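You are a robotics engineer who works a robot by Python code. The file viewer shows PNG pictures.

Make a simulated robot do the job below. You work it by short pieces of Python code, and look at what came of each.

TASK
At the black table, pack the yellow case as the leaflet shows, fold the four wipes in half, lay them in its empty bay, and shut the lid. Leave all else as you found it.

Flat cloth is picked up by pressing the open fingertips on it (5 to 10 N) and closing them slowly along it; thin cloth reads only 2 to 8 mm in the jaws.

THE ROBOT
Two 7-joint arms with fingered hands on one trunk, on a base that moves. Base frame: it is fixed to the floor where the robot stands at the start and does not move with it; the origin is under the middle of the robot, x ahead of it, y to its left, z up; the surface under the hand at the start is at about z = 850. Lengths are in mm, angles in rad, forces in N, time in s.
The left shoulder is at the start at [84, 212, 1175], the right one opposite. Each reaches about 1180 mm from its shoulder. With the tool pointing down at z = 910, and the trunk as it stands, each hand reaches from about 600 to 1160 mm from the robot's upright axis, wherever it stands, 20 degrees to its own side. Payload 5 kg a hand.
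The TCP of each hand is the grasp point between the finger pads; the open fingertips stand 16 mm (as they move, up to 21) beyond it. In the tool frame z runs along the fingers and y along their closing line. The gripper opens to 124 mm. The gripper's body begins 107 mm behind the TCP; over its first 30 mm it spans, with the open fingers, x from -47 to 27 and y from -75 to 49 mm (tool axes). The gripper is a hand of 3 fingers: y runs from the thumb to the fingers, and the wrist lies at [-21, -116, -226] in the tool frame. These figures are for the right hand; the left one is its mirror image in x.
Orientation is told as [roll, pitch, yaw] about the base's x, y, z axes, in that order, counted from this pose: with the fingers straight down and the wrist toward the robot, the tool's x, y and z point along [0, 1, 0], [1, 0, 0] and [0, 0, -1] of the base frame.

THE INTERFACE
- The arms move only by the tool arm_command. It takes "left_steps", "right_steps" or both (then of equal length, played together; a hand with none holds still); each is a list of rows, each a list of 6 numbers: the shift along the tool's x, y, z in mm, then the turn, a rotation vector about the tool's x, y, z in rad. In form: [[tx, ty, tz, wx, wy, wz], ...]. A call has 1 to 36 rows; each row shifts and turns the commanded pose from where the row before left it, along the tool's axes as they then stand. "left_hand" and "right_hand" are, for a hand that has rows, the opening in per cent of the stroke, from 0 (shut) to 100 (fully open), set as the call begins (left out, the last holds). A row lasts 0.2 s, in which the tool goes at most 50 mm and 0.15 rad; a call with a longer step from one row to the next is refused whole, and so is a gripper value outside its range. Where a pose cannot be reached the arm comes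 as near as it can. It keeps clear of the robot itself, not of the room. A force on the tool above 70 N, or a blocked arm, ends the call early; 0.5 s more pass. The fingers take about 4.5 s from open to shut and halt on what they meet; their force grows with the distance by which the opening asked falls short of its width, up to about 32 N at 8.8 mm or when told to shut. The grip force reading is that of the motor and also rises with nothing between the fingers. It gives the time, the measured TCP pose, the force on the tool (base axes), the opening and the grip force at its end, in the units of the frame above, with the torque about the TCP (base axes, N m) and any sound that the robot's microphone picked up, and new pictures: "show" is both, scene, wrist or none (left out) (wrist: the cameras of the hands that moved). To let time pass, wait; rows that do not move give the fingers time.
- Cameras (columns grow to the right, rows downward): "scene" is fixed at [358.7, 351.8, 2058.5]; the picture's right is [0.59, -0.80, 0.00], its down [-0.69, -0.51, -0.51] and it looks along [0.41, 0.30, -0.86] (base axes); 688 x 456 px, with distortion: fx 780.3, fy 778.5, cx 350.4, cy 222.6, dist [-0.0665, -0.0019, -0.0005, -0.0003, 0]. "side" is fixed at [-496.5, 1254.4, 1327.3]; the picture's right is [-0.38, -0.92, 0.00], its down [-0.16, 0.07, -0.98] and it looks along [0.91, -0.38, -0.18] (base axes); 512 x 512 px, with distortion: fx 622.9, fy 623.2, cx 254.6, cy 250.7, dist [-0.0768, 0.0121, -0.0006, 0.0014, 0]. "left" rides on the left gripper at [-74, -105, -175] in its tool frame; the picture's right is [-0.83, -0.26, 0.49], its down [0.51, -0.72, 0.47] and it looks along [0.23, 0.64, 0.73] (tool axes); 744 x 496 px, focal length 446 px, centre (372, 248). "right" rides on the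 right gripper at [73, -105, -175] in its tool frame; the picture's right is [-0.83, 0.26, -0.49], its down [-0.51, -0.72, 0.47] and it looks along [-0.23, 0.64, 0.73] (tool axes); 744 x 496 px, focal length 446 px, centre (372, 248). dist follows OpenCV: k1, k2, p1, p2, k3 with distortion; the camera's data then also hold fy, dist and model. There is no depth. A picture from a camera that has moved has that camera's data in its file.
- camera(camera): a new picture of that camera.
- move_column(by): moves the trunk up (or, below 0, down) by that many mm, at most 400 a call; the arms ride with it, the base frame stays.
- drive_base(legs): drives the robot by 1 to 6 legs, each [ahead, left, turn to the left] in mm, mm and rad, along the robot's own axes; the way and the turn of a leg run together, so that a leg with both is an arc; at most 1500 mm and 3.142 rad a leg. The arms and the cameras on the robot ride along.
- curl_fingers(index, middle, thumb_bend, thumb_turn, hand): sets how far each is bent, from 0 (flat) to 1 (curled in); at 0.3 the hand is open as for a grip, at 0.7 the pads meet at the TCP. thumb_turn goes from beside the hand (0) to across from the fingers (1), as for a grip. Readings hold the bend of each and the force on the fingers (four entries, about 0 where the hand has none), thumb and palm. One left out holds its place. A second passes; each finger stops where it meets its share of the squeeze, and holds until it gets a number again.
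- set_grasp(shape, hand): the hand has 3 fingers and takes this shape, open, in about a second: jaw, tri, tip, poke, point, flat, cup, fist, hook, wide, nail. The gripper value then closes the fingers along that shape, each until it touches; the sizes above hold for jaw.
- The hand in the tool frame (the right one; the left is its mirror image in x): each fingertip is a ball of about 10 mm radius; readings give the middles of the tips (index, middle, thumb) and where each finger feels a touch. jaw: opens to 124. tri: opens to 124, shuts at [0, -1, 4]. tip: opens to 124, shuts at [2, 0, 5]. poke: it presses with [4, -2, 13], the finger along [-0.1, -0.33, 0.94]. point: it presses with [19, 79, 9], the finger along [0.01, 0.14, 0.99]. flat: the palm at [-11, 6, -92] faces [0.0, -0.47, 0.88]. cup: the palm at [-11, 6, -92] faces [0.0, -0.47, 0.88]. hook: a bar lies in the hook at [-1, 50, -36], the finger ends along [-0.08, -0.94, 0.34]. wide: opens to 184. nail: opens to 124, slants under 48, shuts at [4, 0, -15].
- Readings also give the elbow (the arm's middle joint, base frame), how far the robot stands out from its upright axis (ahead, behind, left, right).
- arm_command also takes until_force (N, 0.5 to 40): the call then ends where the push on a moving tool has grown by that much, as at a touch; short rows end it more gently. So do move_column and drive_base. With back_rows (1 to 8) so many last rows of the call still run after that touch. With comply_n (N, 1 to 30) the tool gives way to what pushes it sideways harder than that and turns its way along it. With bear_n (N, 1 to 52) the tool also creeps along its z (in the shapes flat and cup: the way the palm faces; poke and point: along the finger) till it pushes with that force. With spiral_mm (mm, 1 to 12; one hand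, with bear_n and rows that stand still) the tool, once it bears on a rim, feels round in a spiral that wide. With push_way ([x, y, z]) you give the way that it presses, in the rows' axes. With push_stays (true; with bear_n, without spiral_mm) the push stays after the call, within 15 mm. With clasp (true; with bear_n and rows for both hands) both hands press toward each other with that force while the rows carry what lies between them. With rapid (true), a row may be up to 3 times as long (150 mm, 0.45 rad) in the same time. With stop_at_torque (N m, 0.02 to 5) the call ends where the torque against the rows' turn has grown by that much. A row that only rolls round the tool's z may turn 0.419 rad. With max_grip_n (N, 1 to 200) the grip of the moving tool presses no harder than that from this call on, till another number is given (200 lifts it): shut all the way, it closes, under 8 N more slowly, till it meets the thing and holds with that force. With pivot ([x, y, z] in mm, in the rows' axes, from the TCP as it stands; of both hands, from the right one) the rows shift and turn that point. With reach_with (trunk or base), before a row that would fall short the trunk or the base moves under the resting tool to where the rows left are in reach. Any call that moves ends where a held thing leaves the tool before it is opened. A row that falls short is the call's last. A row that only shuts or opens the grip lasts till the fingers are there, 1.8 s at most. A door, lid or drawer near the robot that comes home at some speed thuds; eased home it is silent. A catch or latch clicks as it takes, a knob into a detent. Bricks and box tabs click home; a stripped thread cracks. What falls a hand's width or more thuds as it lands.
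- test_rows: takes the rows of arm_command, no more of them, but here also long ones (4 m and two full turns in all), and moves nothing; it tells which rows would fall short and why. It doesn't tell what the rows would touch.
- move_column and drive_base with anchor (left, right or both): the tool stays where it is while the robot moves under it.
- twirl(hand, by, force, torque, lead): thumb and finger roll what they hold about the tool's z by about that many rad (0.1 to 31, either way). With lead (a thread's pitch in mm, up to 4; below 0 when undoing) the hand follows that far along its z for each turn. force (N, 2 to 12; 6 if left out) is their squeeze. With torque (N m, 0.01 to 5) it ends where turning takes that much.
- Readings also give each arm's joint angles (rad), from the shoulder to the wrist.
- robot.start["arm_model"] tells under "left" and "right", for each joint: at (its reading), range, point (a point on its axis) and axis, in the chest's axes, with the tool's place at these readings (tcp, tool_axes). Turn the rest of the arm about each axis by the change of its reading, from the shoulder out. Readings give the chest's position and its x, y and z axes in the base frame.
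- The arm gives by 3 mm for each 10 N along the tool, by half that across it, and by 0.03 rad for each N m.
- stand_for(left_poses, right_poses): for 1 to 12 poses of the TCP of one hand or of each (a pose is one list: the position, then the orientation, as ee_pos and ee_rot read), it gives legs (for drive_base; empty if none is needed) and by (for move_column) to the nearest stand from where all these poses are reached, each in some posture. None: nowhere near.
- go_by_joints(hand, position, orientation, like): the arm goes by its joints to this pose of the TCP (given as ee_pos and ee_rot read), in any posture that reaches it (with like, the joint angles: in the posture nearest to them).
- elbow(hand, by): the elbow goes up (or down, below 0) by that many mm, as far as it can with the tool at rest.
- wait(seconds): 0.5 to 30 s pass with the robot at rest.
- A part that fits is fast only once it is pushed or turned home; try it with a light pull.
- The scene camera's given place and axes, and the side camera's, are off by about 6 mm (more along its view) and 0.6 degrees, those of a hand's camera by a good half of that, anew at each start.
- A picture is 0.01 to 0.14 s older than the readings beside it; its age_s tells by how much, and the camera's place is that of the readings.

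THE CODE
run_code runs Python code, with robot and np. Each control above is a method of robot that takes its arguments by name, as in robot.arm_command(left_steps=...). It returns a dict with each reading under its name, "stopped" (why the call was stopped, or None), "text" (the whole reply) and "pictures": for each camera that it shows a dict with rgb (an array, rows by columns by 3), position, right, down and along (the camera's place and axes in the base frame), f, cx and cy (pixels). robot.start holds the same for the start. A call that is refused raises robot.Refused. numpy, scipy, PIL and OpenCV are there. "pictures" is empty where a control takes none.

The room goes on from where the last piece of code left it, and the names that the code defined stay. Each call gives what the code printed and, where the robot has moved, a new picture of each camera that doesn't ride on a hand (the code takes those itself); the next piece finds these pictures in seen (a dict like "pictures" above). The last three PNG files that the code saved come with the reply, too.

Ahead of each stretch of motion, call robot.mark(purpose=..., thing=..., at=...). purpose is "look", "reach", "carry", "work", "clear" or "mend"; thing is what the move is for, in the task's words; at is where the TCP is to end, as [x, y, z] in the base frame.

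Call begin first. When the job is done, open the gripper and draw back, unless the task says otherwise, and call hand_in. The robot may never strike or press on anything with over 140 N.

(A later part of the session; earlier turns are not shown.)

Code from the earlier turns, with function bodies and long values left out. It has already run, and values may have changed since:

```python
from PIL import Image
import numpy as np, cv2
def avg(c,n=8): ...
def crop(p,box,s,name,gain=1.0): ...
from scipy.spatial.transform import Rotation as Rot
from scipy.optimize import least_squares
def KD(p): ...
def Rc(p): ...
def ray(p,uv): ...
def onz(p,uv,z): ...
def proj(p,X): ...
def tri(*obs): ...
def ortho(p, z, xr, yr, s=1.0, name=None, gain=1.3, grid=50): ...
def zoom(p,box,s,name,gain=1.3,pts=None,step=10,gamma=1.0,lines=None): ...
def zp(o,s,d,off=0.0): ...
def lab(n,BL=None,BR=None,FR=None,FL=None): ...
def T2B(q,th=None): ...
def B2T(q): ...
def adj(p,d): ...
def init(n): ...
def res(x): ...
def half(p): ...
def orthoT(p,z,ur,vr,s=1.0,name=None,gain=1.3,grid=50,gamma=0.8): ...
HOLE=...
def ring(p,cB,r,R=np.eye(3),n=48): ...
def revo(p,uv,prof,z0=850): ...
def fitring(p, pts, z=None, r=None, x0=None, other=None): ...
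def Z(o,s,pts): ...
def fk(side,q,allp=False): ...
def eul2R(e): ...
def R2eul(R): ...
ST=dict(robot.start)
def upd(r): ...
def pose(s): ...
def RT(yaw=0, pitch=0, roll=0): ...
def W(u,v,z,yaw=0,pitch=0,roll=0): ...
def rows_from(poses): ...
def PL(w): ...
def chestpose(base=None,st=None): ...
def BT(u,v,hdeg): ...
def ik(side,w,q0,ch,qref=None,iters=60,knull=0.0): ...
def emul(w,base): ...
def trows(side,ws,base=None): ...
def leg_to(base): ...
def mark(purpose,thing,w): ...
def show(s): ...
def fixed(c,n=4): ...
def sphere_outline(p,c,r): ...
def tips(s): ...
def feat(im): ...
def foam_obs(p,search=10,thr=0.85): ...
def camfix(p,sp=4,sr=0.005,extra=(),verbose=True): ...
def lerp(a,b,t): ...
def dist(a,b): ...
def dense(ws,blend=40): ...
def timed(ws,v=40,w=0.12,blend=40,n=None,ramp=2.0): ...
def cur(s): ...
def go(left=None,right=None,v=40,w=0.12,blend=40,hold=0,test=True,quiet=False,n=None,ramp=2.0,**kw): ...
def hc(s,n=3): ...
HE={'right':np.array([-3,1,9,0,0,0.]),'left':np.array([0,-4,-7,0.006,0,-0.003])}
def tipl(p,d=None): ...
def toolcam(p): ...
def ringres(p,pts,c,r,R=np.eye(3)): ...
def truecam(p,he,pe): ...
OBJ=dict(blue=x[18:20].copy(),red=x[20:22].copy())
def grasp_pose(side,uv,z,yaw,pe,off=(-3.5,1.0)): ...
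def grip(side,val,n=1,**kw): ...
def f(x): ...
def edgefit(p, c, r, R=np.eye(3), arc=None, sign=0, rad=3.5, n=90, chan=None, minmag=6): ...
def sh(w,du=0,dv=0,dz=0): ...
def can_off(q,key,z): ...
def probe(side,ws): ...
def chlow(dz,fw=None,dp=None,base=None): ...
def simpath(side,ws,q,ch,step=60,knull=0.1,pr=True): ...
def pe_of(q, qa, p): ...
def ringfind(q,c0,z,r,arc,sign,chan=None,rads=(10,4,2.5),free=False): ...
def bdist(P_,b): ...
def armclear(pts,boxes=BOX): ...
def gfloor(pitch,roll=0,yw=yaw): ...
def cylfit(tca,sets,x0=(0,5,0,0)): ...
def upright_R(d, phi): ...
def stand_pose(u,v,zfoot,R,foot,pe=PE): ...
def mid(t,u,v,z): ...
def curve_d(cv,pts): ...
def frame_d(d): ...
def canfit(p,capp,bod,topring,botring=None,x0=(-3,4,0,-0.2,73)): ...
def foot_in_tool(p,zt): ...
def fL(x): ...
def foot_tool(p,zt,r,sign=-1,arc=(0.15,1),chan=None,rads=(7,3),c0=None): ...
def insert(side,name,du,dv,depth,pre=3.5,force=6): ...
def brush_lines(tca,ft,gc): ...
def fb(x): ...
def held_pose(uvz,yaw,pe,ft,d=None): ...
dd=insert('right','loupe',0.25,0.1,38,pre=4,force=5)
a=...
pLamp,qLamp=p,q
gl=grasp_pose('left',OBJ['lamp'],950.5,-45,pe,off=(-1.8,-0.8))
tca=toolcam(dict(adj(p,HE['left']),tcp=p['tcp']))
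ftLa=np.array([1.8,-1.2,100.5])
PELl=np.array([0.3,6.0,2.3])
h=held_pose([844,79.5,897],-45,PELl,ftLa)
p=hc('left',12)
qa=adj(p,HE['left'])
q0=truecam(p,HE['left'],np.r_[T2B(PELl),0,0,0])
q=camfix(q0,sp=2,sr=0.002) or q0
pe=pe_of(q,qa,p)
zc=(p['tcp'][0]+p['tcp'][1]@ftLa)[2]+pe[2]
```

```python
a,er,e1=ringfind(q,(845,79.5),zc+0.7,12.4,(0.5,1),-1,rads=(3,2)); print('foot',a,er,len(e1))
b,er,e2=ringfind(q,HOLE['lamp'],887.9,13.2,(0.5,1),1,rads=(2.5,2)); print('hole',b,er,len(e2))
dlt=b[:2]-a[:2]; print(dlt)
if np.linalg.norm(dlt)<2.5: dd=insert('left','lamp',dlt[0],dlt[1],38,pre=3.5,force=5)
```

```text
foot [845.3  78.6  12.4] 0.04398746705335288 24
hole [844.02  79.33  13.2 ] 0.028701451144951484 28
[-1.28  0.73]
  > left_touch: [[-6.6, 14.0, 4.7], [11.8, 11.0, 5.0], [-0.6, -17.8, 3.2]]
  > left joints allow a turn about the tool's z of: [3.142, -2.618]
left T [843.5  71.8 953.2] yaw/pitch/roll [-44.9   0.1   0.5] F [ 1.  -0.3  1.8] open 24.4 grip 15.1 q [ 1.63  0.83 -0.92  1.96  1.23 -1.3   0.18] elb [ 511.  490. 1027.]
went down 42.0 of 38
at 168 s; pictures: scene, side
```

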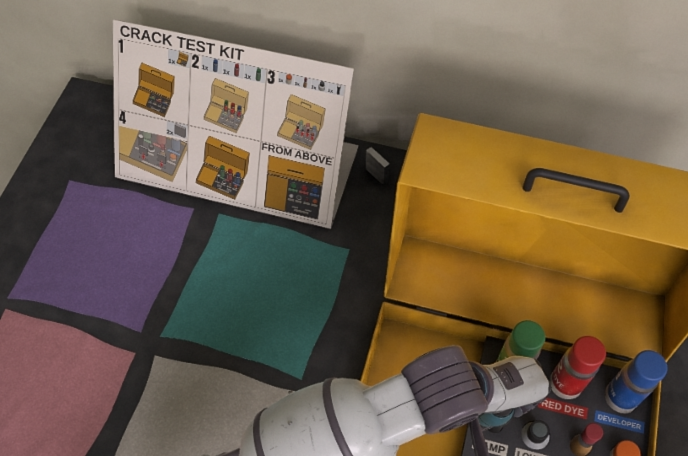

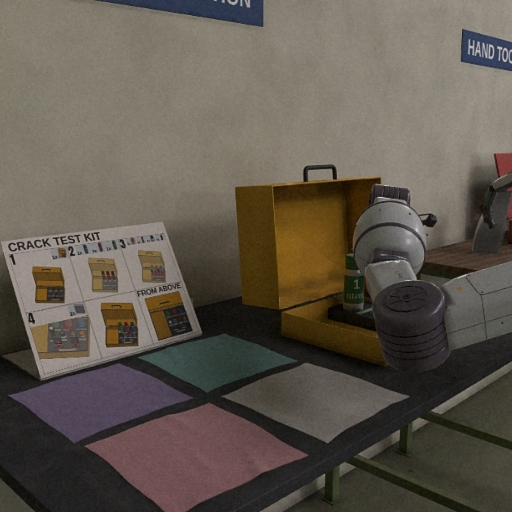

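```python
for z in (908,): print([B2T(onz(qLamp,uv,z))[:2] for uv in Z((200,0),2.4,[(682,479),(715,487),(632,624),(600,609)])])
OBJ['b1']=np.array([642.5,-122.6]); yb1=-10.4
for roll in (0,-8):
    g=(T2B([641.5,-127.5,909]),RT(yb1,0,roll))
    print(roll,probe('right',[W(665,-200,1030,0,0,roll),sh(g,0,0,45),g,sh(g,0,0,85),W(749,-77,990,0,0,roll),W(749,-77,917,0,0,roll)]))
    q_,o=simpath('right',[cur('right'),g,W(749,-77,917,0,0,roll)],np.array(ST['right_joint angles']),chestpose(),knull=0.0)
q_,o=simpath('left',[cur('left'),W(780,0,1020,-30),W(642,-128,900,yb1),W(749,-78,908,0)],np.array(ST['left_joint angles']),chestpose(),knull=0.0)
```

```text
[array([ 642.43, -148.78]), array([ 630.76, -146.96]), array([640.06, -96.69]), array([652.22, -99.69])]
0 right hand would fall short: row 2, 3, 4 (row 2: joint 4 at its end (1 is at the shoulder); short by 84.0 mm and 0.14 rad; another posture of the arm 
[ 642. -128.  909.] [ 1.98  0.75 -1.54  2.51 -2.3   1.83 -1.29] err 2 0.01 elb [ 577. -567. 1119.] wr [ 526. -127. 1134.]
[749. -77. 917.] [ 2.02  0.68 -1.53  2.25 -2.3   1.6  -1.59] err 0 0.0 elb [ 599. -540. 1132.] wr [ 633.  -98. 1142.]
-8 every row is in reach
[ 642. -128.  909.] [ 2.01  0.66 -1.57  2.47 -2.25  1.95 -1.31] err 0 0.0 elb [ 602. -533. 1126.] wr [ 529.  -97. 1135.]
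[749. -77. 917.] [ 2.05  0.61 -1.56  2.22 -2.29  1.72 -1.62] err 0 0.0 elb [ 619. -510. 1142.] wr [ 633.  -67. 1143.]
[ 780.   -0. 1020.] [ 1.75  0.72 -0.94  2.15  1.08 -1.55  0.69] err 0 0.0 elb [ 557.  451. 1051.] wr [ 690.   76. 1245.]
[ 642. -128.  900.] [ 1.63  0.42 -1.25  2.38  0.62 -1.92  1.38] err 0 0.0 elb [601. 322. 967.] wr [ 532.  -86. 1125.]
[749. -78. 908.] [ 1.66  0.51 -1.17  2.2   0.64 -1.85  1.34] err 0 0.0 elb [593. 360. 987.] wr [ 633.  -57. 1133.]
at 168 s; pictures: scene, side
```

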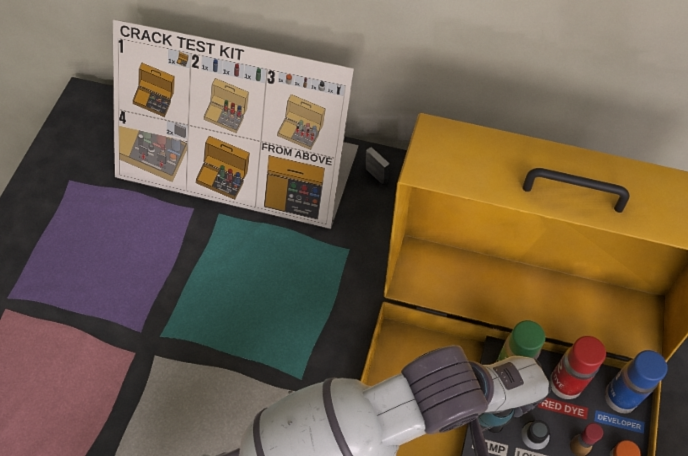

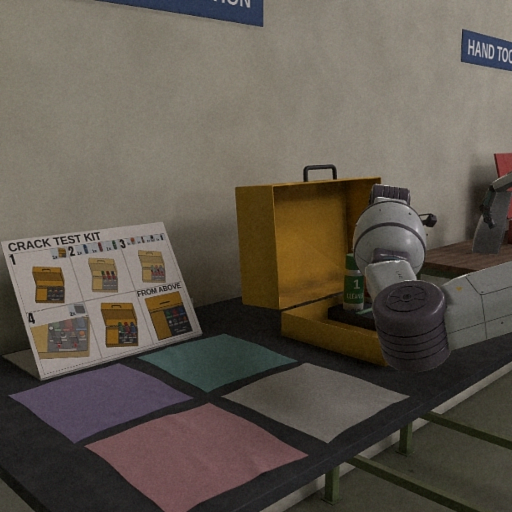

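```python
c0=cur('left'); mark('clear','lamp',sh(c0,0,0,60))
r=grip('left',36,1)
PEb=np.array([1.5,5.0,-5.8]); OBJ['b1']=np.array([642.0,-122.8])
def blk_pose(side,uv,ztop,yaw,roll,pe,depth=6.0,xo=-2.0):
    R=RT(yaw,0,roll); xo=xo if side=='right' else -xo
    return (T2B(np.array([uv[0],uv[1],ztop-depth])-pe)-R@np.array([xo,0,0]),R)
g=blk_pose('right',OBJ['b1'],908,yb1,-8,PEb,depth=5.5); mark('reach','test block',g)
r=go(left=[sh(c0,-3,0,65),W(790,230,1050,-38),W(780,400,1090,-30)],right=[W(690,-260,1060,5,0,-5),sh(g,0,0,48)],blend=[20,70],left_hand=30,right_hand=24)
if r:
    p=hc('right'); qa=adj(p,HE['right']); q0=truecam(p,HE['right'],np.r_[T2B(PEb),0,0,0]); q=camfix(q0,sp=2,sr=0.002) or q0; pe=pe_of(q,qa,p); print(pe)
    def blk_lines(q,uv,yaw,z0=850,L_=50,T_=12,H_=58,R=None):
        ya=np.radians(yaw); ex=np.array([-np.sin(ya),np.cos(ya),0]); ey=np.array([np.cos(ya),np.sin(ya),0]); out=[]
        cs=[np.array([*uv,0])+ex*a*L_/2+ey*b*T_/2 for a,b in [(1,1),(1,-1),(-1,-1),(-1,1),(1,1)]]
        for z in (z0,z0+H_): out.append(proj(q,T2B(np.array(cs)+[0,0,z])))
        return out
    zoom(q,(0,0,500,496),2.4,'a.png',1.3,gamma=0.7,step=20,lines=blk_lines(q,OBJ['b1'],yb1))
    zoom(q,(250,310,420,460),6,'b.png',1.3,gamma=0.7,lines=blk_lines(q,OBJ['b1'],yb1))
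```

```text
left T [843.2  71.9 950.9] yaw/pitch/roll [-44.9  -0.    0.5] F [-0.  -0.1 -0.1] open 45.5 grip 0.0 q [ 1.63  0.83 -0.92  1.96  1.23 -1.3   0.18] elb [ 511.  490. 1027.]
  tips [[-9.2, 31.2, 5.6], [15.7, 32.4, 4.3], [-0.3, -33.9, 2.8]] ff [0.1, 0.0, 0.0, 0.0, 0.0, 0.1] {'left_mean force': [0.45, 0.16, 1.18], 'right_mean force': [-0.02, 0.12, -0.22], "left joints allow a turn about the tool's z of": [3.142, -2.618]}
  > left joints allow a turn about the tool's z of: [2.793, -2.967]
  > right joints allow a turn about the tool's z of: [4.712, -1.396]
left T [ 780.6  398.5 1092.1] yaw/pitch/roll [-30.2   0.3   0.3] F [ 0.3 -0.1  0. ] open 36.6 grip 0.1 q [ 1.61  1.38 -0.67  1.88  1.64 -1.32 -0.08] elb [ 309.  620. 1143.]
right T [ 641.1 -125.8  956.8] yaw/pitch/roll [-10.3  -0.1  -8.3] F [ 0.3  0.1 -0.2] open 30.0 grip 0.0 q [ 2.32  0.65 -1.73  2.48 -2.05  1.81 -1.22] elb [ 603. -527. 1246.]
camfix ['lou', 'lou', 'bru', 'bru', 'pot', 'pot', 'tes', 'tes', 'tes'] rms px 0.17 d cam [ 1.9  1.  -0.4] [ 0.01  0.01 -0.11] shift T [-0.8 -1.8  1. ]
[ 0.74  3.11 -4.71]
at 172 s; pictures: scene, side, a.png, b.png
```

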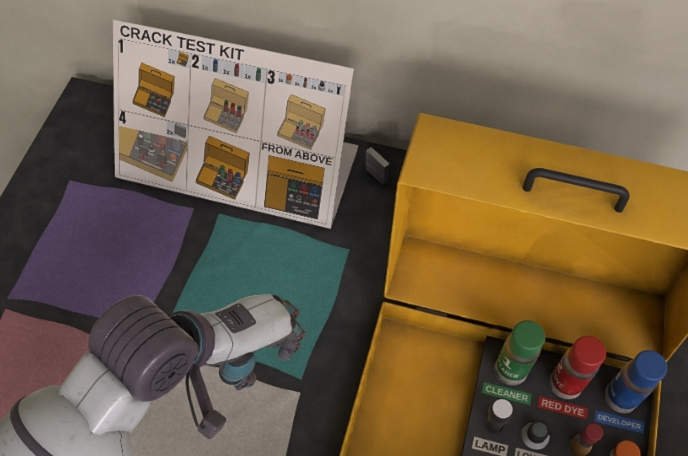

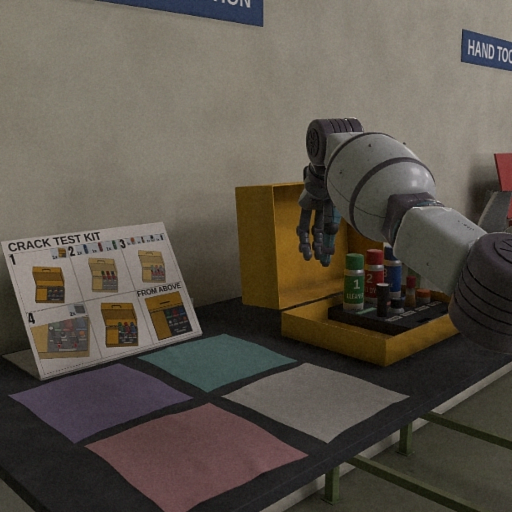

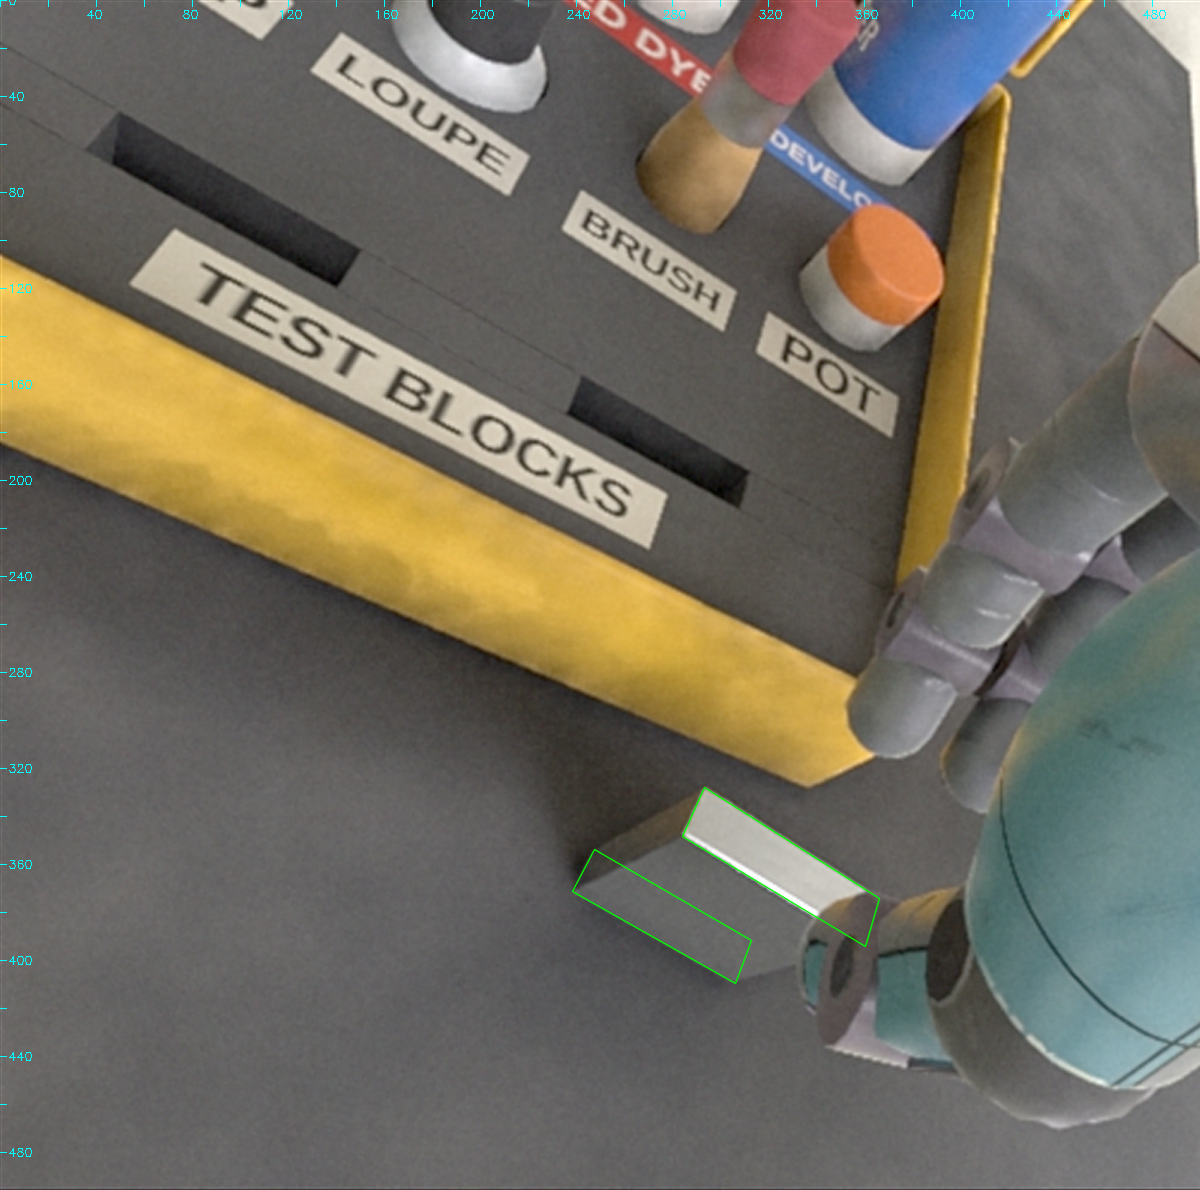

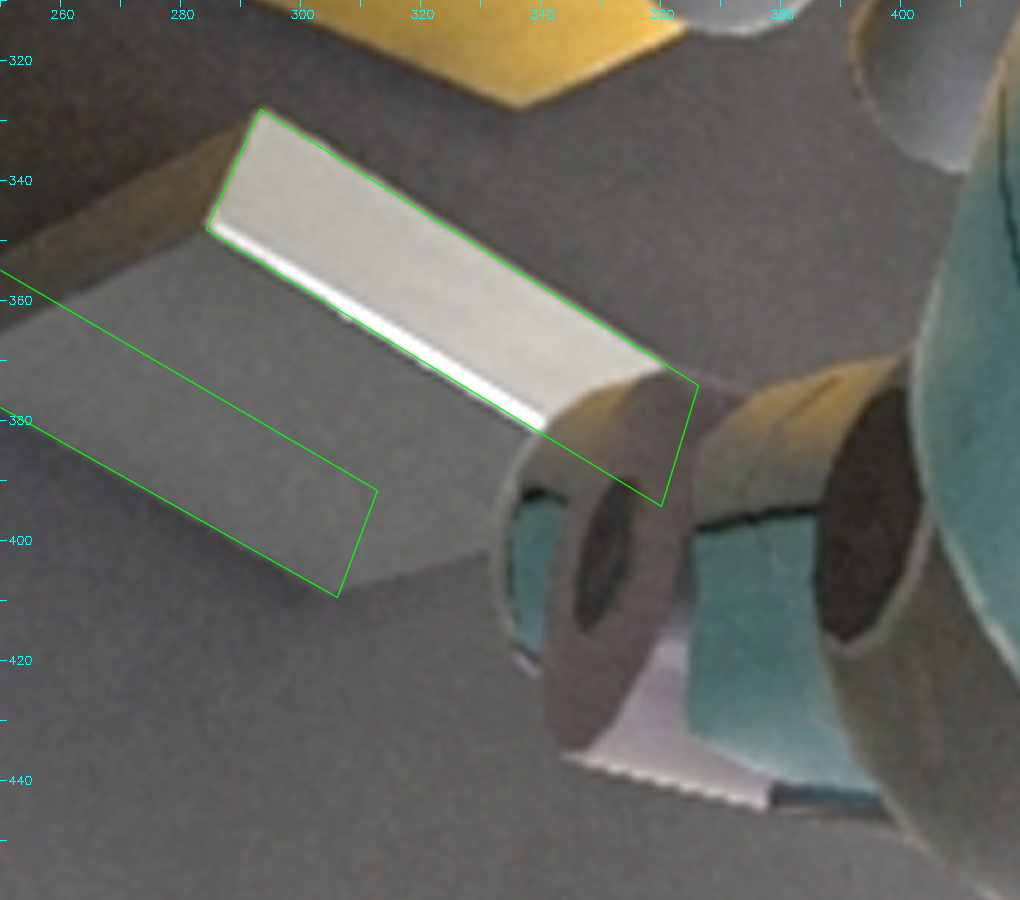

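```python
pB1,qB1=p,q
print('slotL',[B2T(onz(q,uv,887.9))[:2] for uv in Z((0,0),2.4,[(120,111),(362,250),(339,287),(86,150)])])
print('slotR',[B2T(onz(q,uv,887.9))[:2] for uv in Z((0,0),2.4,[(583,374),(750,471),(740,509),(566,411)])])
def blk_pose(side,uv,ztop,yaw,roll,pe,depth=6.0,xo=-2.0,pitch=0,yo=-0.5):
    R=RT(yaw,pitch,roll); xo=xo if side=='right' else -xo
    return (T2B(np.array([uv[0],uv[1],ztop-depth])-pe)-R@np.array([xo,yo,0]),R)
g=blk_pose('right',OBJ['b1'],908,yb1,-8,pe,depth=5.5,pitch=2)
print(probe('right',[sh(g,0,0,30),g,sh(g,0,0,85)]))
r=go(right=[sh(g,0,0,30),g],v=16,blend=8,right_hand=20)
if r:
    r=grip('right',0,2,max_grip_n=18)
    mark('carry','test block',W(749,-72,950))
    r=go(right=[sh(g,0,0,12)],v=6,ramp=1,hold=2)
    p=hc('right',5); print(ST['right_finger forces'],ST['right_fingertips']); q=truecam(p,HE['right'],np.r_[T2B(pe),0,0,0])
    zoom(q,(270,280,420,430),6.5,'b.png',1.3,gamma=0.7,lines=blk_lines(q,OBJ['b1'],yb1,862))
```

```text
slotL [array([756.21,  63.33]), array([755.92,  10.97]), array([742.47,  10.79]), array([742.  ,  62.88])]
slotR [array([756.5 , -46.47]), array([755.93, -98.41]), array([741.94, -98.49]), array([742.68, -46.13])]
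every row is in reach
  > right joints allow a turn about the tool's z of: [4.712, -1.396]
right T [ 642.9 -124.6  907.1] yaw/pitch/roll [-10.4   1.9  -8.2] F [ 0.1 -0.2  0.4] open 24.8 grip 0.1 q [ 2.31  0.61 -1.87  2.48 -2.18  1.76 -1.13] elb [ 613. -512. 1237.]
right T [ 642.9 -124.6  907.3] yaw/pitch/roll [-10.4   1.9  -8.2] F [-0.2 -0.   0.3] open 8.9 grip 18.2 q [ 2.31  0.61 -1.87  2.48 -2.18  1.76 -1.13] elb [ 613. -512. 1237.]
  tips [[7.6, 10.7, 4.8], [-14.6, 11.6, 4.4], [0.2, -14.7, 3.0]] ff [10.2, 5.1, 0.1, 0.0, 15.3, 0.1] {'left_mean force': [0.2, -0.06, -0.01], 'right_mean force': [0.19, -0.08, 0.59], 'right_touch': [[8.5, 3.7, 4.4], [-15.4, 3.9, 3.9], [0.3, -8.0, 3.5]], "right joints allow a turn about the tool's z of": [4.712, -1.396]}
  > left_mean force: [0.21, -0.06, -0.01]
  > right_mean force: [0.15, 0.0, -1.08]
  > right_touch: [[7.7, 3.9, 4.9], [-15.6, 4.0, 4.0], [0.5, -7.9, 2.6]]
  > right joints allow a turn about the tool's z of: [4.712, -1.396]
right T [ 642.9 -124.5  919.6] yaw/pitch/roll [-10.4   1.9  -8.2] F [ 0.2  0.  -1.2] open 8.9 grip 18.0 q [ 2.33  0.61 -1.85  2.48 -2.15  1.77 -1.14] elb [ 611. -515. 1244.]
[10.3, 5.3, 0.1, 0.0, 15.3, 0.0] [[7.6, 10.7, 4.8], [-14.6, 11.6, 4.4], [0.2, -14.7, 3.0]]
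at 176 s; pictures: scene, side, b.png
```

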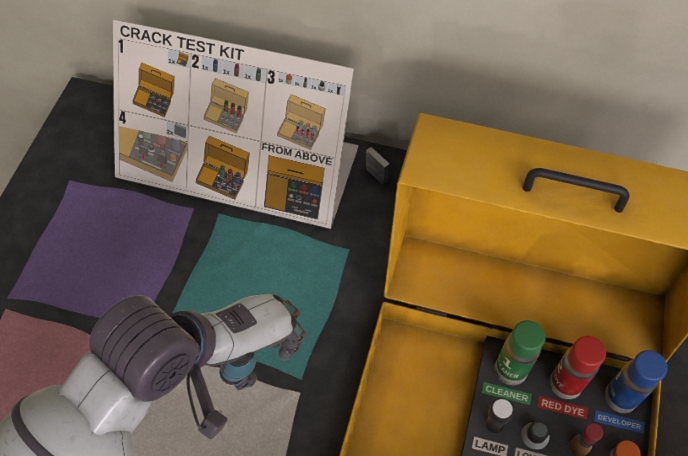

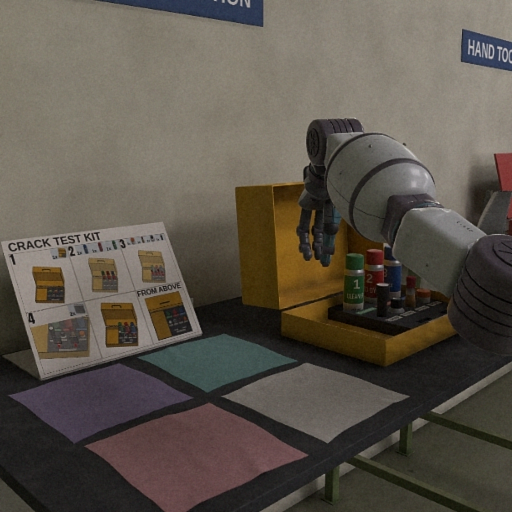

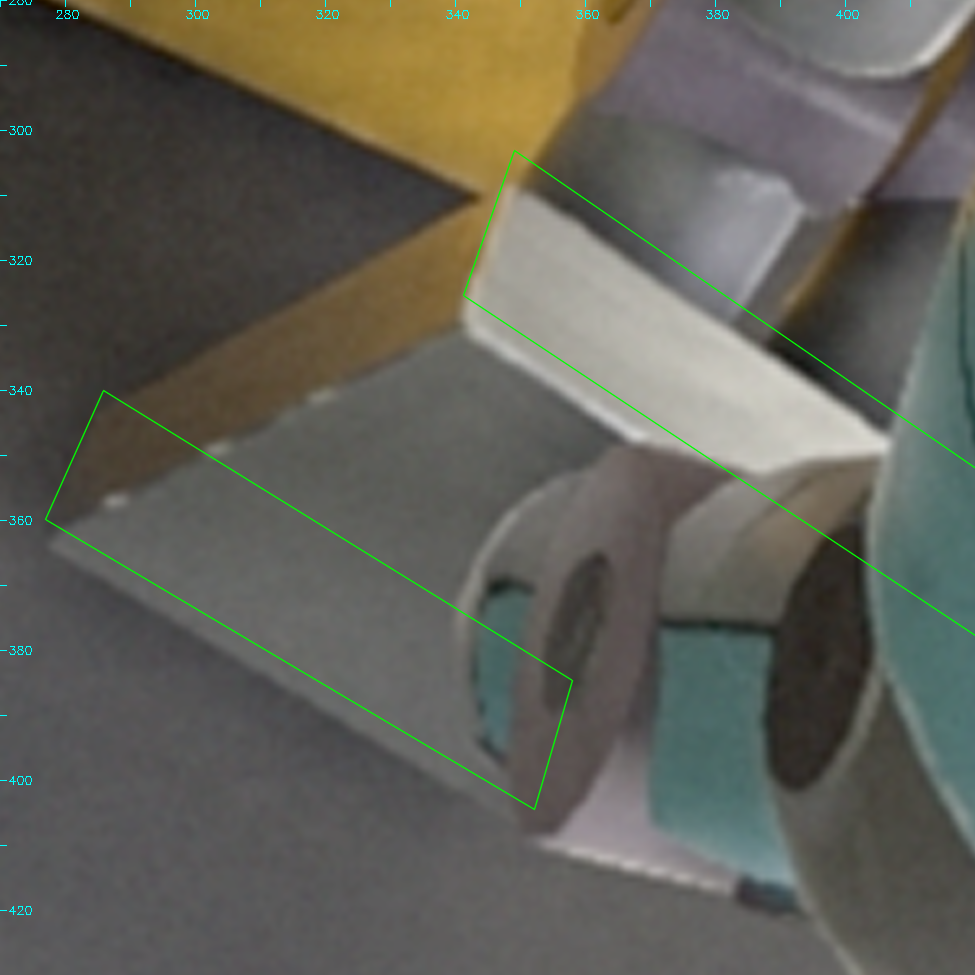

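```python
SLOT=dict(L=(749.15,37.0),R=(749.25,-72.4))
def blockfit(p,prior,corners,edges,sp=(2,2.5,0.7),sr=0.04):
    # block frame: x along its length (left), y across (away), z down; origin at the middle of its foot
    tca=toolcam(dict(adj(p,HE[p['side']]),tcp=p['tcp']))
    def mk(x): return prior[0]+prior[1]@x[:3],prior[1]@Rot.from_rotvec(x[3:]).as_matrix()
    def f(x):
        t,R=mk(x); r=[x[:3]/np.array(sp),x[3:]/sr]
        for c,uv in corners: r.append((proj(tca,t+R@np.array(c))[0]-uv)/0.7)
        for (c1,c2),uv in edges:
            a,b=proj(tca,[t+R@np.array(c1),t+R@np.array(c2)]); e=(b-a)/np.linalg.norm(b-a); r.append([(e[0]*(uv[1]-a[1])-e[1]*(uv[0]-a[0]))/0.4])
        return np.concatenate(r)
    s=least_squares(f,np.zeros(6),x_scale=[1,1,1,.02,.02,.02]); print('blockfit d',s.x[:3],np.degrees(s.x[3:]),'res',np.abs(s.fun[6:]).round(1))
    return mk(s.x),tca
def blk_prior(p,uv,yaw,z0,pe):
    t,R=p['tcp']; return (R.T@(T2B(np.array([uv[0],uv[1],z0])-pe)-t),R.T@RT(yaw))
def blk_draw(tca,b):
    return [proj(tca,[b[0]+b[1]@np.array([sx*25,sy*6,z]) for sx,sy in [(1,1),(1,-1),(-1,-1),(-1,1),(1,1)]]) for z in (0,-58)]
zz=lambda uv:np.array(Z((270,280),6.5,[uv])[0])
bp,tca=blockfit(p,blk_prior(p,OBJ['b1'],yb1,862.3,pe),[((25,6,-58),zz((511,180))),((25,-6,-58),zz((461,328))),((25,-6,0),zz((49,543)))],
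   [(((25,6,-58),(-25,6,-58)),zz((890,440))),(((25,6,-58),(-25,6,-58)),zz((600,243))),(((25,-6,-58),(-25,-6,-58)),zz((630,442))),(((25,-6,0),(-25,-6,0)),zz((480,808))),(((25,-6,0),(25,-6,-58)),zz((220,447)))])
def blk_tool(uv,z,yaw,bp,pe):
    R=RT(yaw)@bp[1].T; return (T2B(np.array([uv[0],uv[1],z])-pe)-R@bp[0],R)
PEh=np.array([0.5,3.5,-5.0]); h=blk_tool(SLOT['R'],896,0,bp,PEh); mark('carry','test block',h)
r=go(right=[sh(g,0,0,82),sh(h,-12,-5,36),h],blend=[30,22],v=24,ramp=2.5)
p=hc('right',5); qa=adj(p,HE['right']); q0=truecam(p,HE['right'],np.r_[T2B(PEh),0,0,0]); q=camfix(q0,sp=2,sr=0.003) or q0; pe=pe_of(q,qa,p); print(pe)
tca=toolcam(dict(qa,tcp=p['tcp']))
zoom(q,(250,290,420,440),6,'a.png',1.3,gamma=0.7)
zoom(q,(250,290,420,440),6,'b.png',1.3,gamma=0.7,lines=blk_draw(tca,bp)+blk_lines(q,SLOT['R'],0,887.9,52.3,13.9)[:1]);
```

```text
blockfit d [-0.81 -2.05  0.09] [-0.46 -0.34  0.78] res [0.3 0.2 0.8 0.5 1.  0.2 0.8 0.9 0.1 0.6 1.1]
  > right_touch: [[8.2, 4.5, 4.3], [-15.3, 3.3, 4.0], [-0.3, -7.5, 2.7]]
  > right joints allow a turn about the tool's z of: [5.061, -1.047]
right T [753.4 -73.1 954.7] yaw/pitch/roll [ 1.2  1.2 -7.8] F [ 0.2  0.  -0.7] open 8.5 grip 17.8 q [ 2.35  0.59 -1.8   2.22 -2.14  1.54 -1.52] elb [ 615. -502. 1259.]
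camfix ['cle', 'red', 'red', 'lam', 'lam', 'lou', 'lou', 'bru', 'tes', 'tes', 'tes'] rms px 0.23 d cam [ 1.2 -0.9  0.1] [-0.15 -0.29 -0.12] shift T [ 1.  -0.4  1. ]
[ 0.84  3.54 -4.73]
at 178 s; pictures: scene, side, a.png, b.png
```

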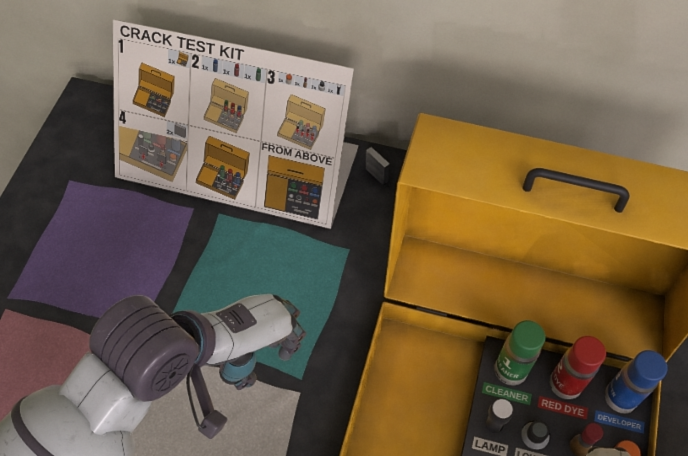

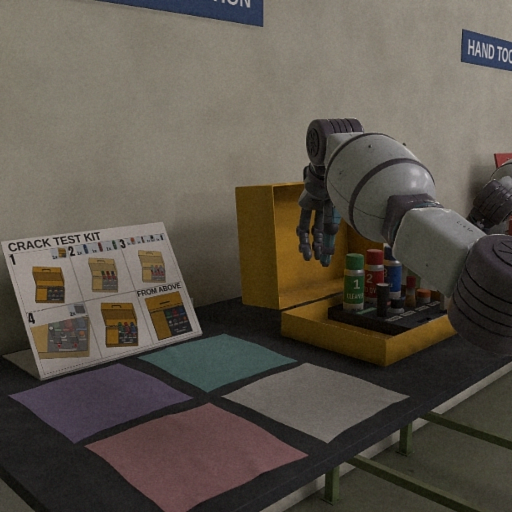

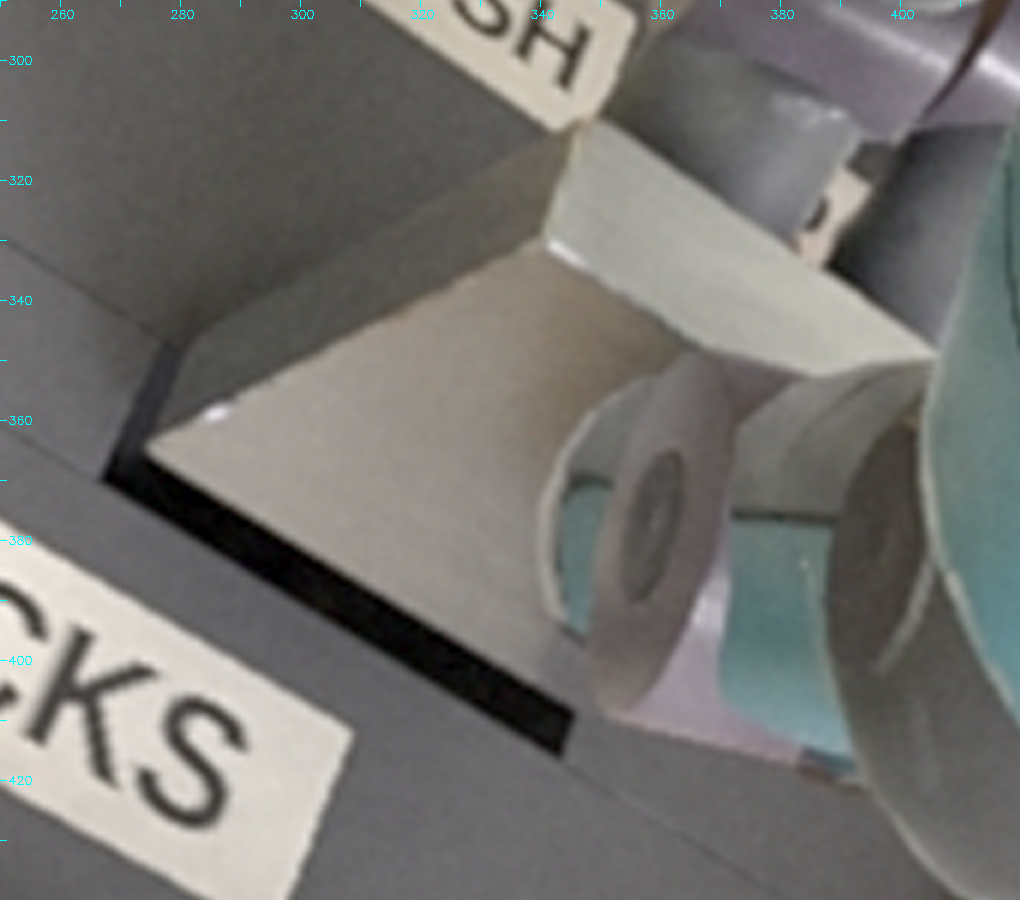

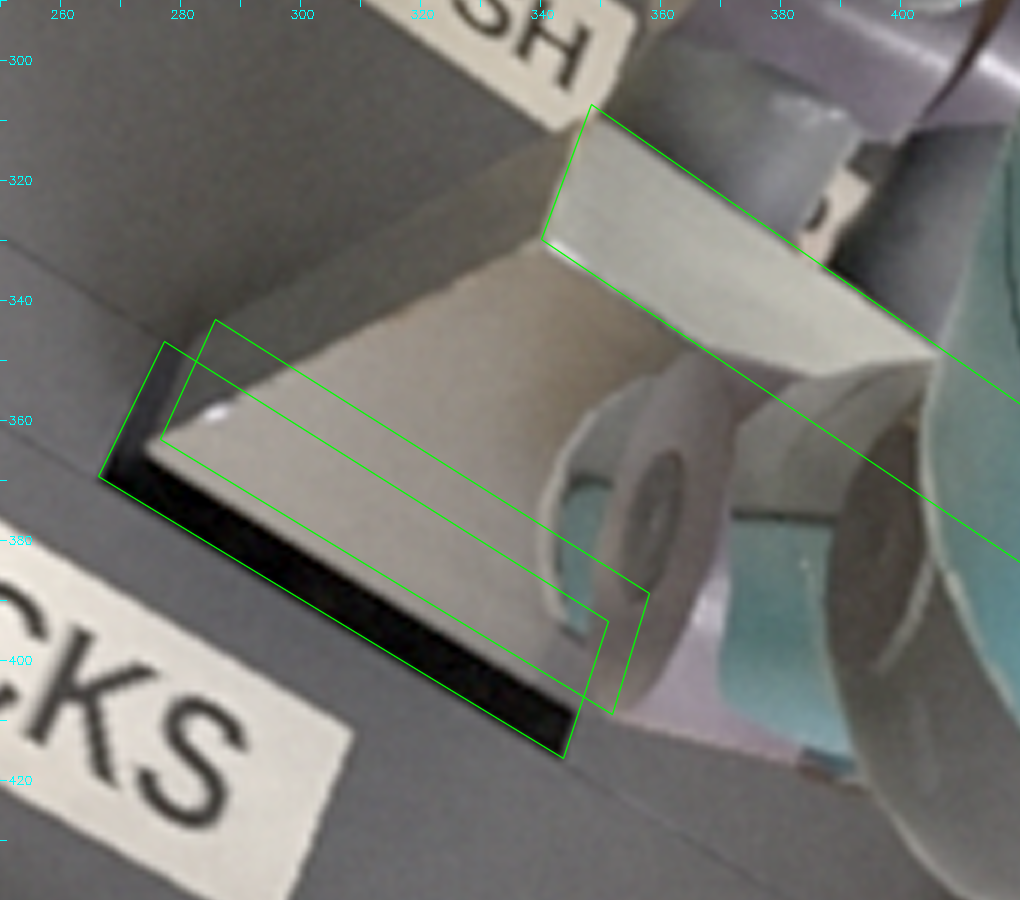

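```python
import inspect
show('right')
print(SLOT, bp)
```

```text
right T [753.4 -73.1 954.7] yaw/pitch/roll [ 1.2  1.2 -7.8] F [ 0.2  0.  -0.7] open 8.5 grip 17.8 q [ 2.35  0.59 -1.8   2.22 -2.14  1.54 -1.52] elb [ 615. -502. 1259.]
{'L': (749.15, 37.0), 'R': (749.25, -72.4)} (array([ 5.03, -5.16, 52.36]), array([[ 0.99, -0.02,  0.14],
       [ 0.02,  1.  , -0.03],
       [-0.14,  0.03,  0.99]]))
at 178 s; pictures: none, as the robot has not moved
```

```python
import dis
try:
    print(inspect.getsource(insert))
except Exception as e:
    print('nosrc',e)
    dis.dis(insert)
print(type(p), p.keys())
print(q.keys())
```

```text
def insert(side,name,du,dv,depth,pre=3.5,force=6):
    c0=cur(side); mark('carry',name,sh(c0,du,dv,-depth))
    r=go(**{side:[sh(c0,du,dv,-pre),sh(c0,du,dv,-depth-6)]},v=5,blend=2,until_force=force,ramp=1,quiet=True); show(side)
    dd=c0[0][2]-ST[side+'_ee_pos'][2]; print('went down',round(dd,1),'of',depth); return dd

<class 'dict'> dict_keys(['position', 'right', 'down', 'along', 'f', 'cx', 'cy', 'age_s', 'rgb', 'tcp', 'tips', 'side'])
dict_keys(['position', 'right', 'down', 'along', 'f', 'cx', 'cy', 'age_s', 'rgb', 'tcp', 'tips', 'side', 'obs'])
at 178 s; pictures: none, as the robot has not moved
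```

```python
p=hc('right',4); qa=adj(p,HE['right']); q=camfix(qa); pe=pe_of(q,qa,p); print(pe)
tca=toolcam(qa)
slot=[proj(q,T2B(np.array([[SLOT['R'][0]+a*6.95,SLOT['R'][1]+b*26.15,887.9] for a,b in [(1,1),(1,-1),(-1,-1),(-1,1),(1,1)]])))]
zoom(p,(250,290,400,440),6,'a.png',gain=1.6,gamma=0.7,lines=slot)
zoom(p,(250,290,400,440),6,'b.png',gain=1.6,gamma=0.7)
Image.fromarray(p['rgb']).save('c.png')
```

```text
camfix ['cle', 'red', 'red', 'lam', 'lam', 'lou', 'lou', 'bru', 'tes', 'tes', 'tes'] rms px 0.2 d cam [-3.9 -1.5  2.8] [-0.22 -0.38 -0.14] shift T [ 1.9  3.  -3.6]
[ 0.9   3.51 -4.58]
at 178 s; pictures: a.png, b.png, c.png
```

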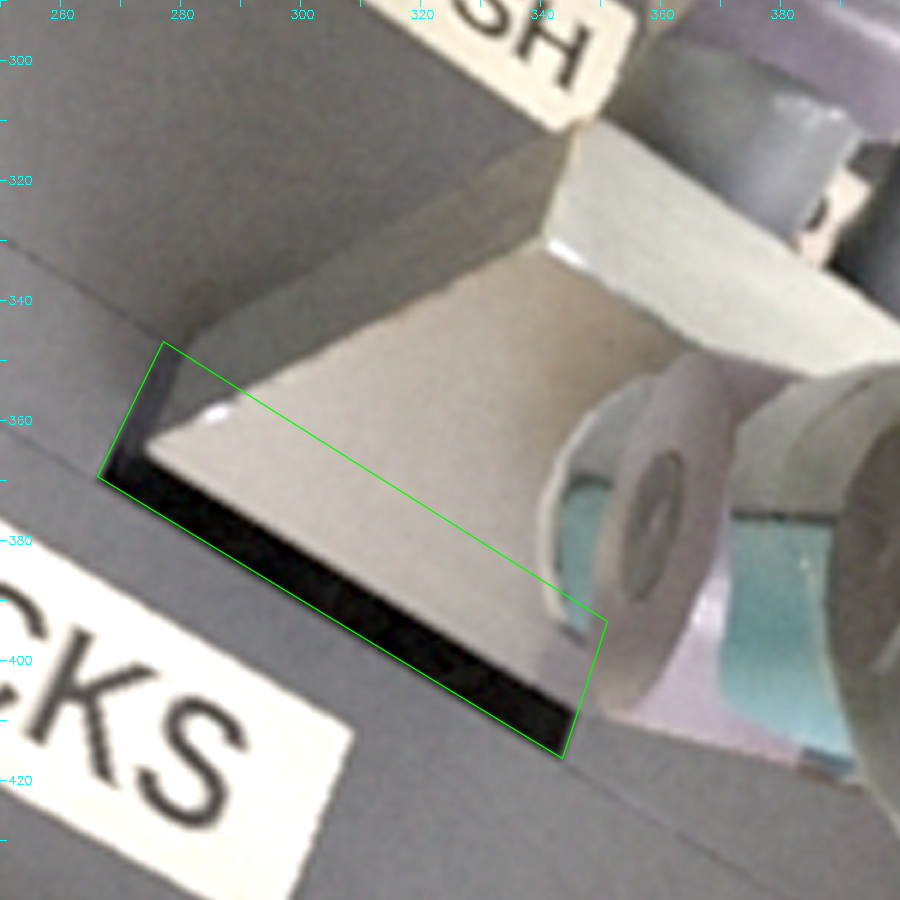

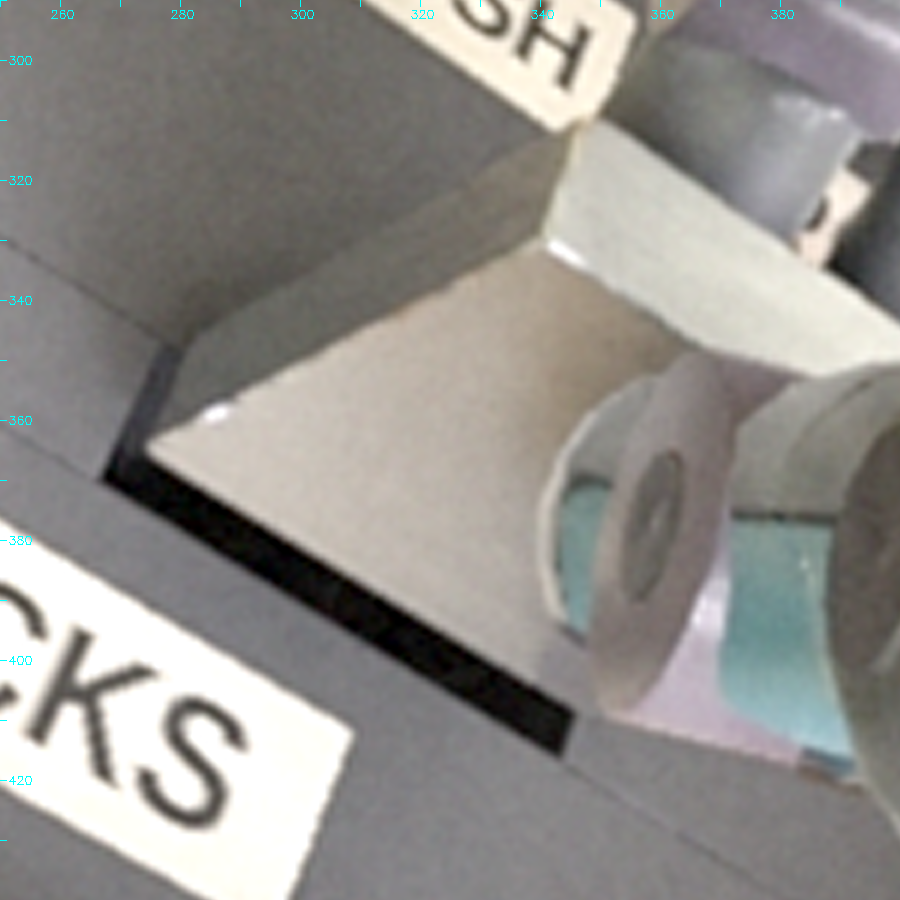

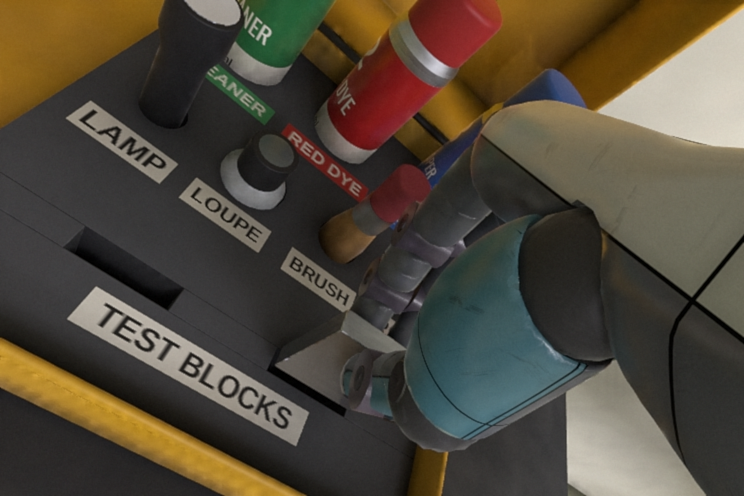

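```python
zz=lambda a,b:np.array(Z((250,290),6,[(a,b)])[0])
corn=[((25,-6,0),zz(143,452)),((25,-6,-58),zz(541,238)),((25,6,-58),zz(583,117))]
edg=[(((25,-6,0),(-25,-6,0)),zz(570,708)),(((25,-6,0),(-25,-6,0)),zz(350,578)),(((25,-6,-58),(-25,-6,-58)),zz(680,335)),(((25,6,0),(25,6,-58)),zz(300,268))]
bp2,tca=blockfit(p,bp,corn,edg,sp=(2,2,2),sr=0.05)
t,R=p['tcp']
def wpt(b,c): return B2T(t+R@(b[0]+b[1]@np.array(c,float)))+pe
for b in (bp,bp2):
    print('foot',wpt(b,(0,0,0)),'top',wpt(b,(0,0,-58)),'L',wpt(b,(25,0,0)),'R',wpt(b,(-25,0,0)))
for z in (894,896,898): print(z,B2T(onz(q,zz(143,452),z)),B2T(onz(q,zz(570,708),z)))
zoom(p,(250,290,400,440),6,'a.png',gain=1.6,gamma=0.7,lines=blk_draw(tca,bp2)+slot)
```

```text
blockfit d [ 0.77 -0.85  2.08] [ 1.87  1.3  -0.94] res [0.7 0.1 0.3 1.  0.5 2.2 0.  0.4 0.4 0.8]
foot [750.33 -71.82 897.46] top [750.57 -71.88 955.46] L [750.2  -46.82 897.49] R [750.46 -96.82 897.44]
foot [749.47 -71.06 895.39] top [751.62 -72.4  953.33] L [748.94 -46.07 895.99] R [750.   -96.05 894.79]
894 [743.63 -47.12 894.  ] [744.09 -94.39 894.  ]
896 [742.74 -46.48 896.  ] [743.2  -93.31 896.  ]
898 [741.85 -45.84 898.  ] [742.31 -92.22 898.  ]
at 178 s; pictures: a.png
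```

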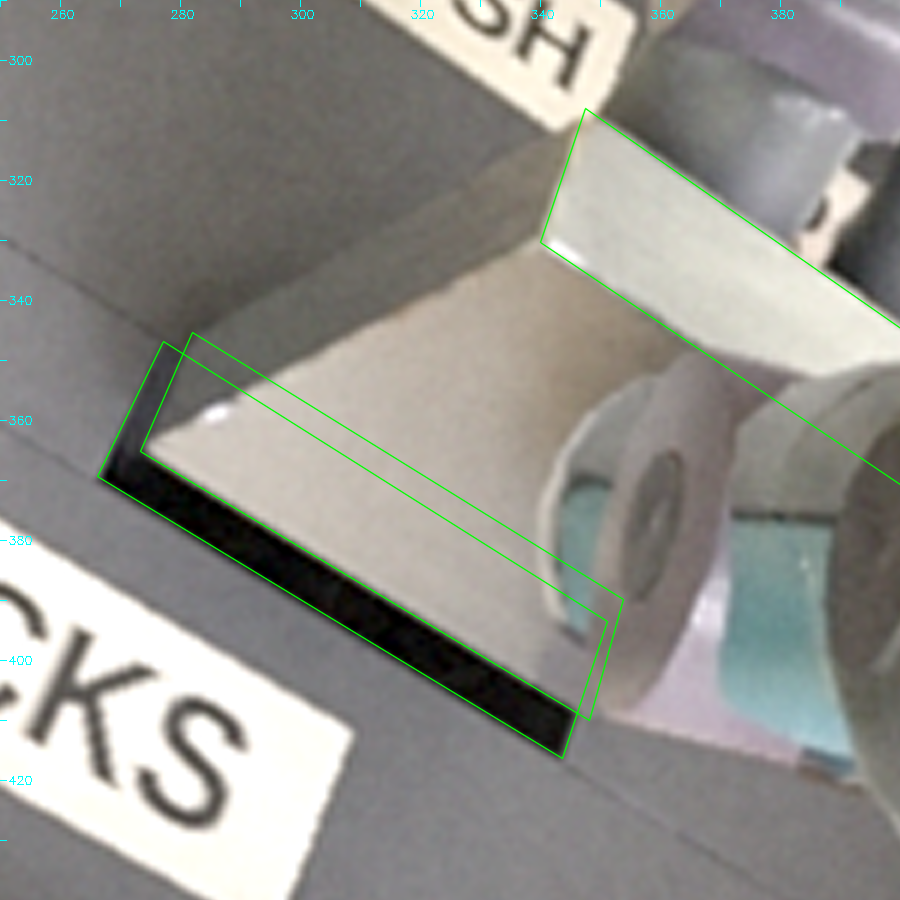

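```python
k=0.75
bp3=(bp[0]*(1-k)+bp2[0]*k+0.25*(bp2[0]-bp[0])*0.6, (Rot.from_rotvec(k*Rot.from_matrix(bp2[1]@bp[1].T).as_rotvec()).as_matrix()@bp[1]))
w1=blk_tool(SLOT['R'],891,0,bp3,pe); w2=blk_tool(SLOT['R'],852,0,bp3,pe)
print(B2T(w1[0]),B2T(w2[0]), B2T(cur('right')[0]), B2T(pose('right')[0]))
mark('carry','test block',blk_tool(SLOT['R'],858,0,bp3,pe))
r=go(right=[w1,w2],v=5,blend=2,until_force=6,ramp=1)
t,R=pose('right'); print('foot',wpt(bp3,(0,0,0)))
p=hc('right',2); Image.fromarray(p['rgb']).save('c.png')
```

```text
[751.59 -73.48 950.19] [751.59 -73.48 911.19] [752.55 -73.66 953.67] [753.43 -73.12 954.7 ]
STOPPED: stopped in row 10 (right hand): the force on the tool changed by as much as was asked; the commanded pose now lies on the row's line, as far along as the tool got
  > right_touch: [[8.2, 3.9, 4.2], [-14.8, 4.1, 3.9], [-0.3, -8.5, 2.7]]
  > right joints allow a turn about the tool's z of: [4.887, -1.222]
  > stopped in row 10 (right hand): the force on the tool changed by as much as was asked; the commanded pose now lies on the row's line, as far along as the tool got
right T [752.1 -73.7 916. ] yaw/pitch/roll [ 0.2  2.8 -8.7] F [0.3 0.2 0.9] open 8.5 grip 18.1 q [ 2.3   0.56 -1.84  2.23 -2.24  1.56 -1.46] elb [ 623. -494. 1237.]
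foot [749.77 -72.49 856.81]
at 181 s; pictures: scene, side, c.png
```

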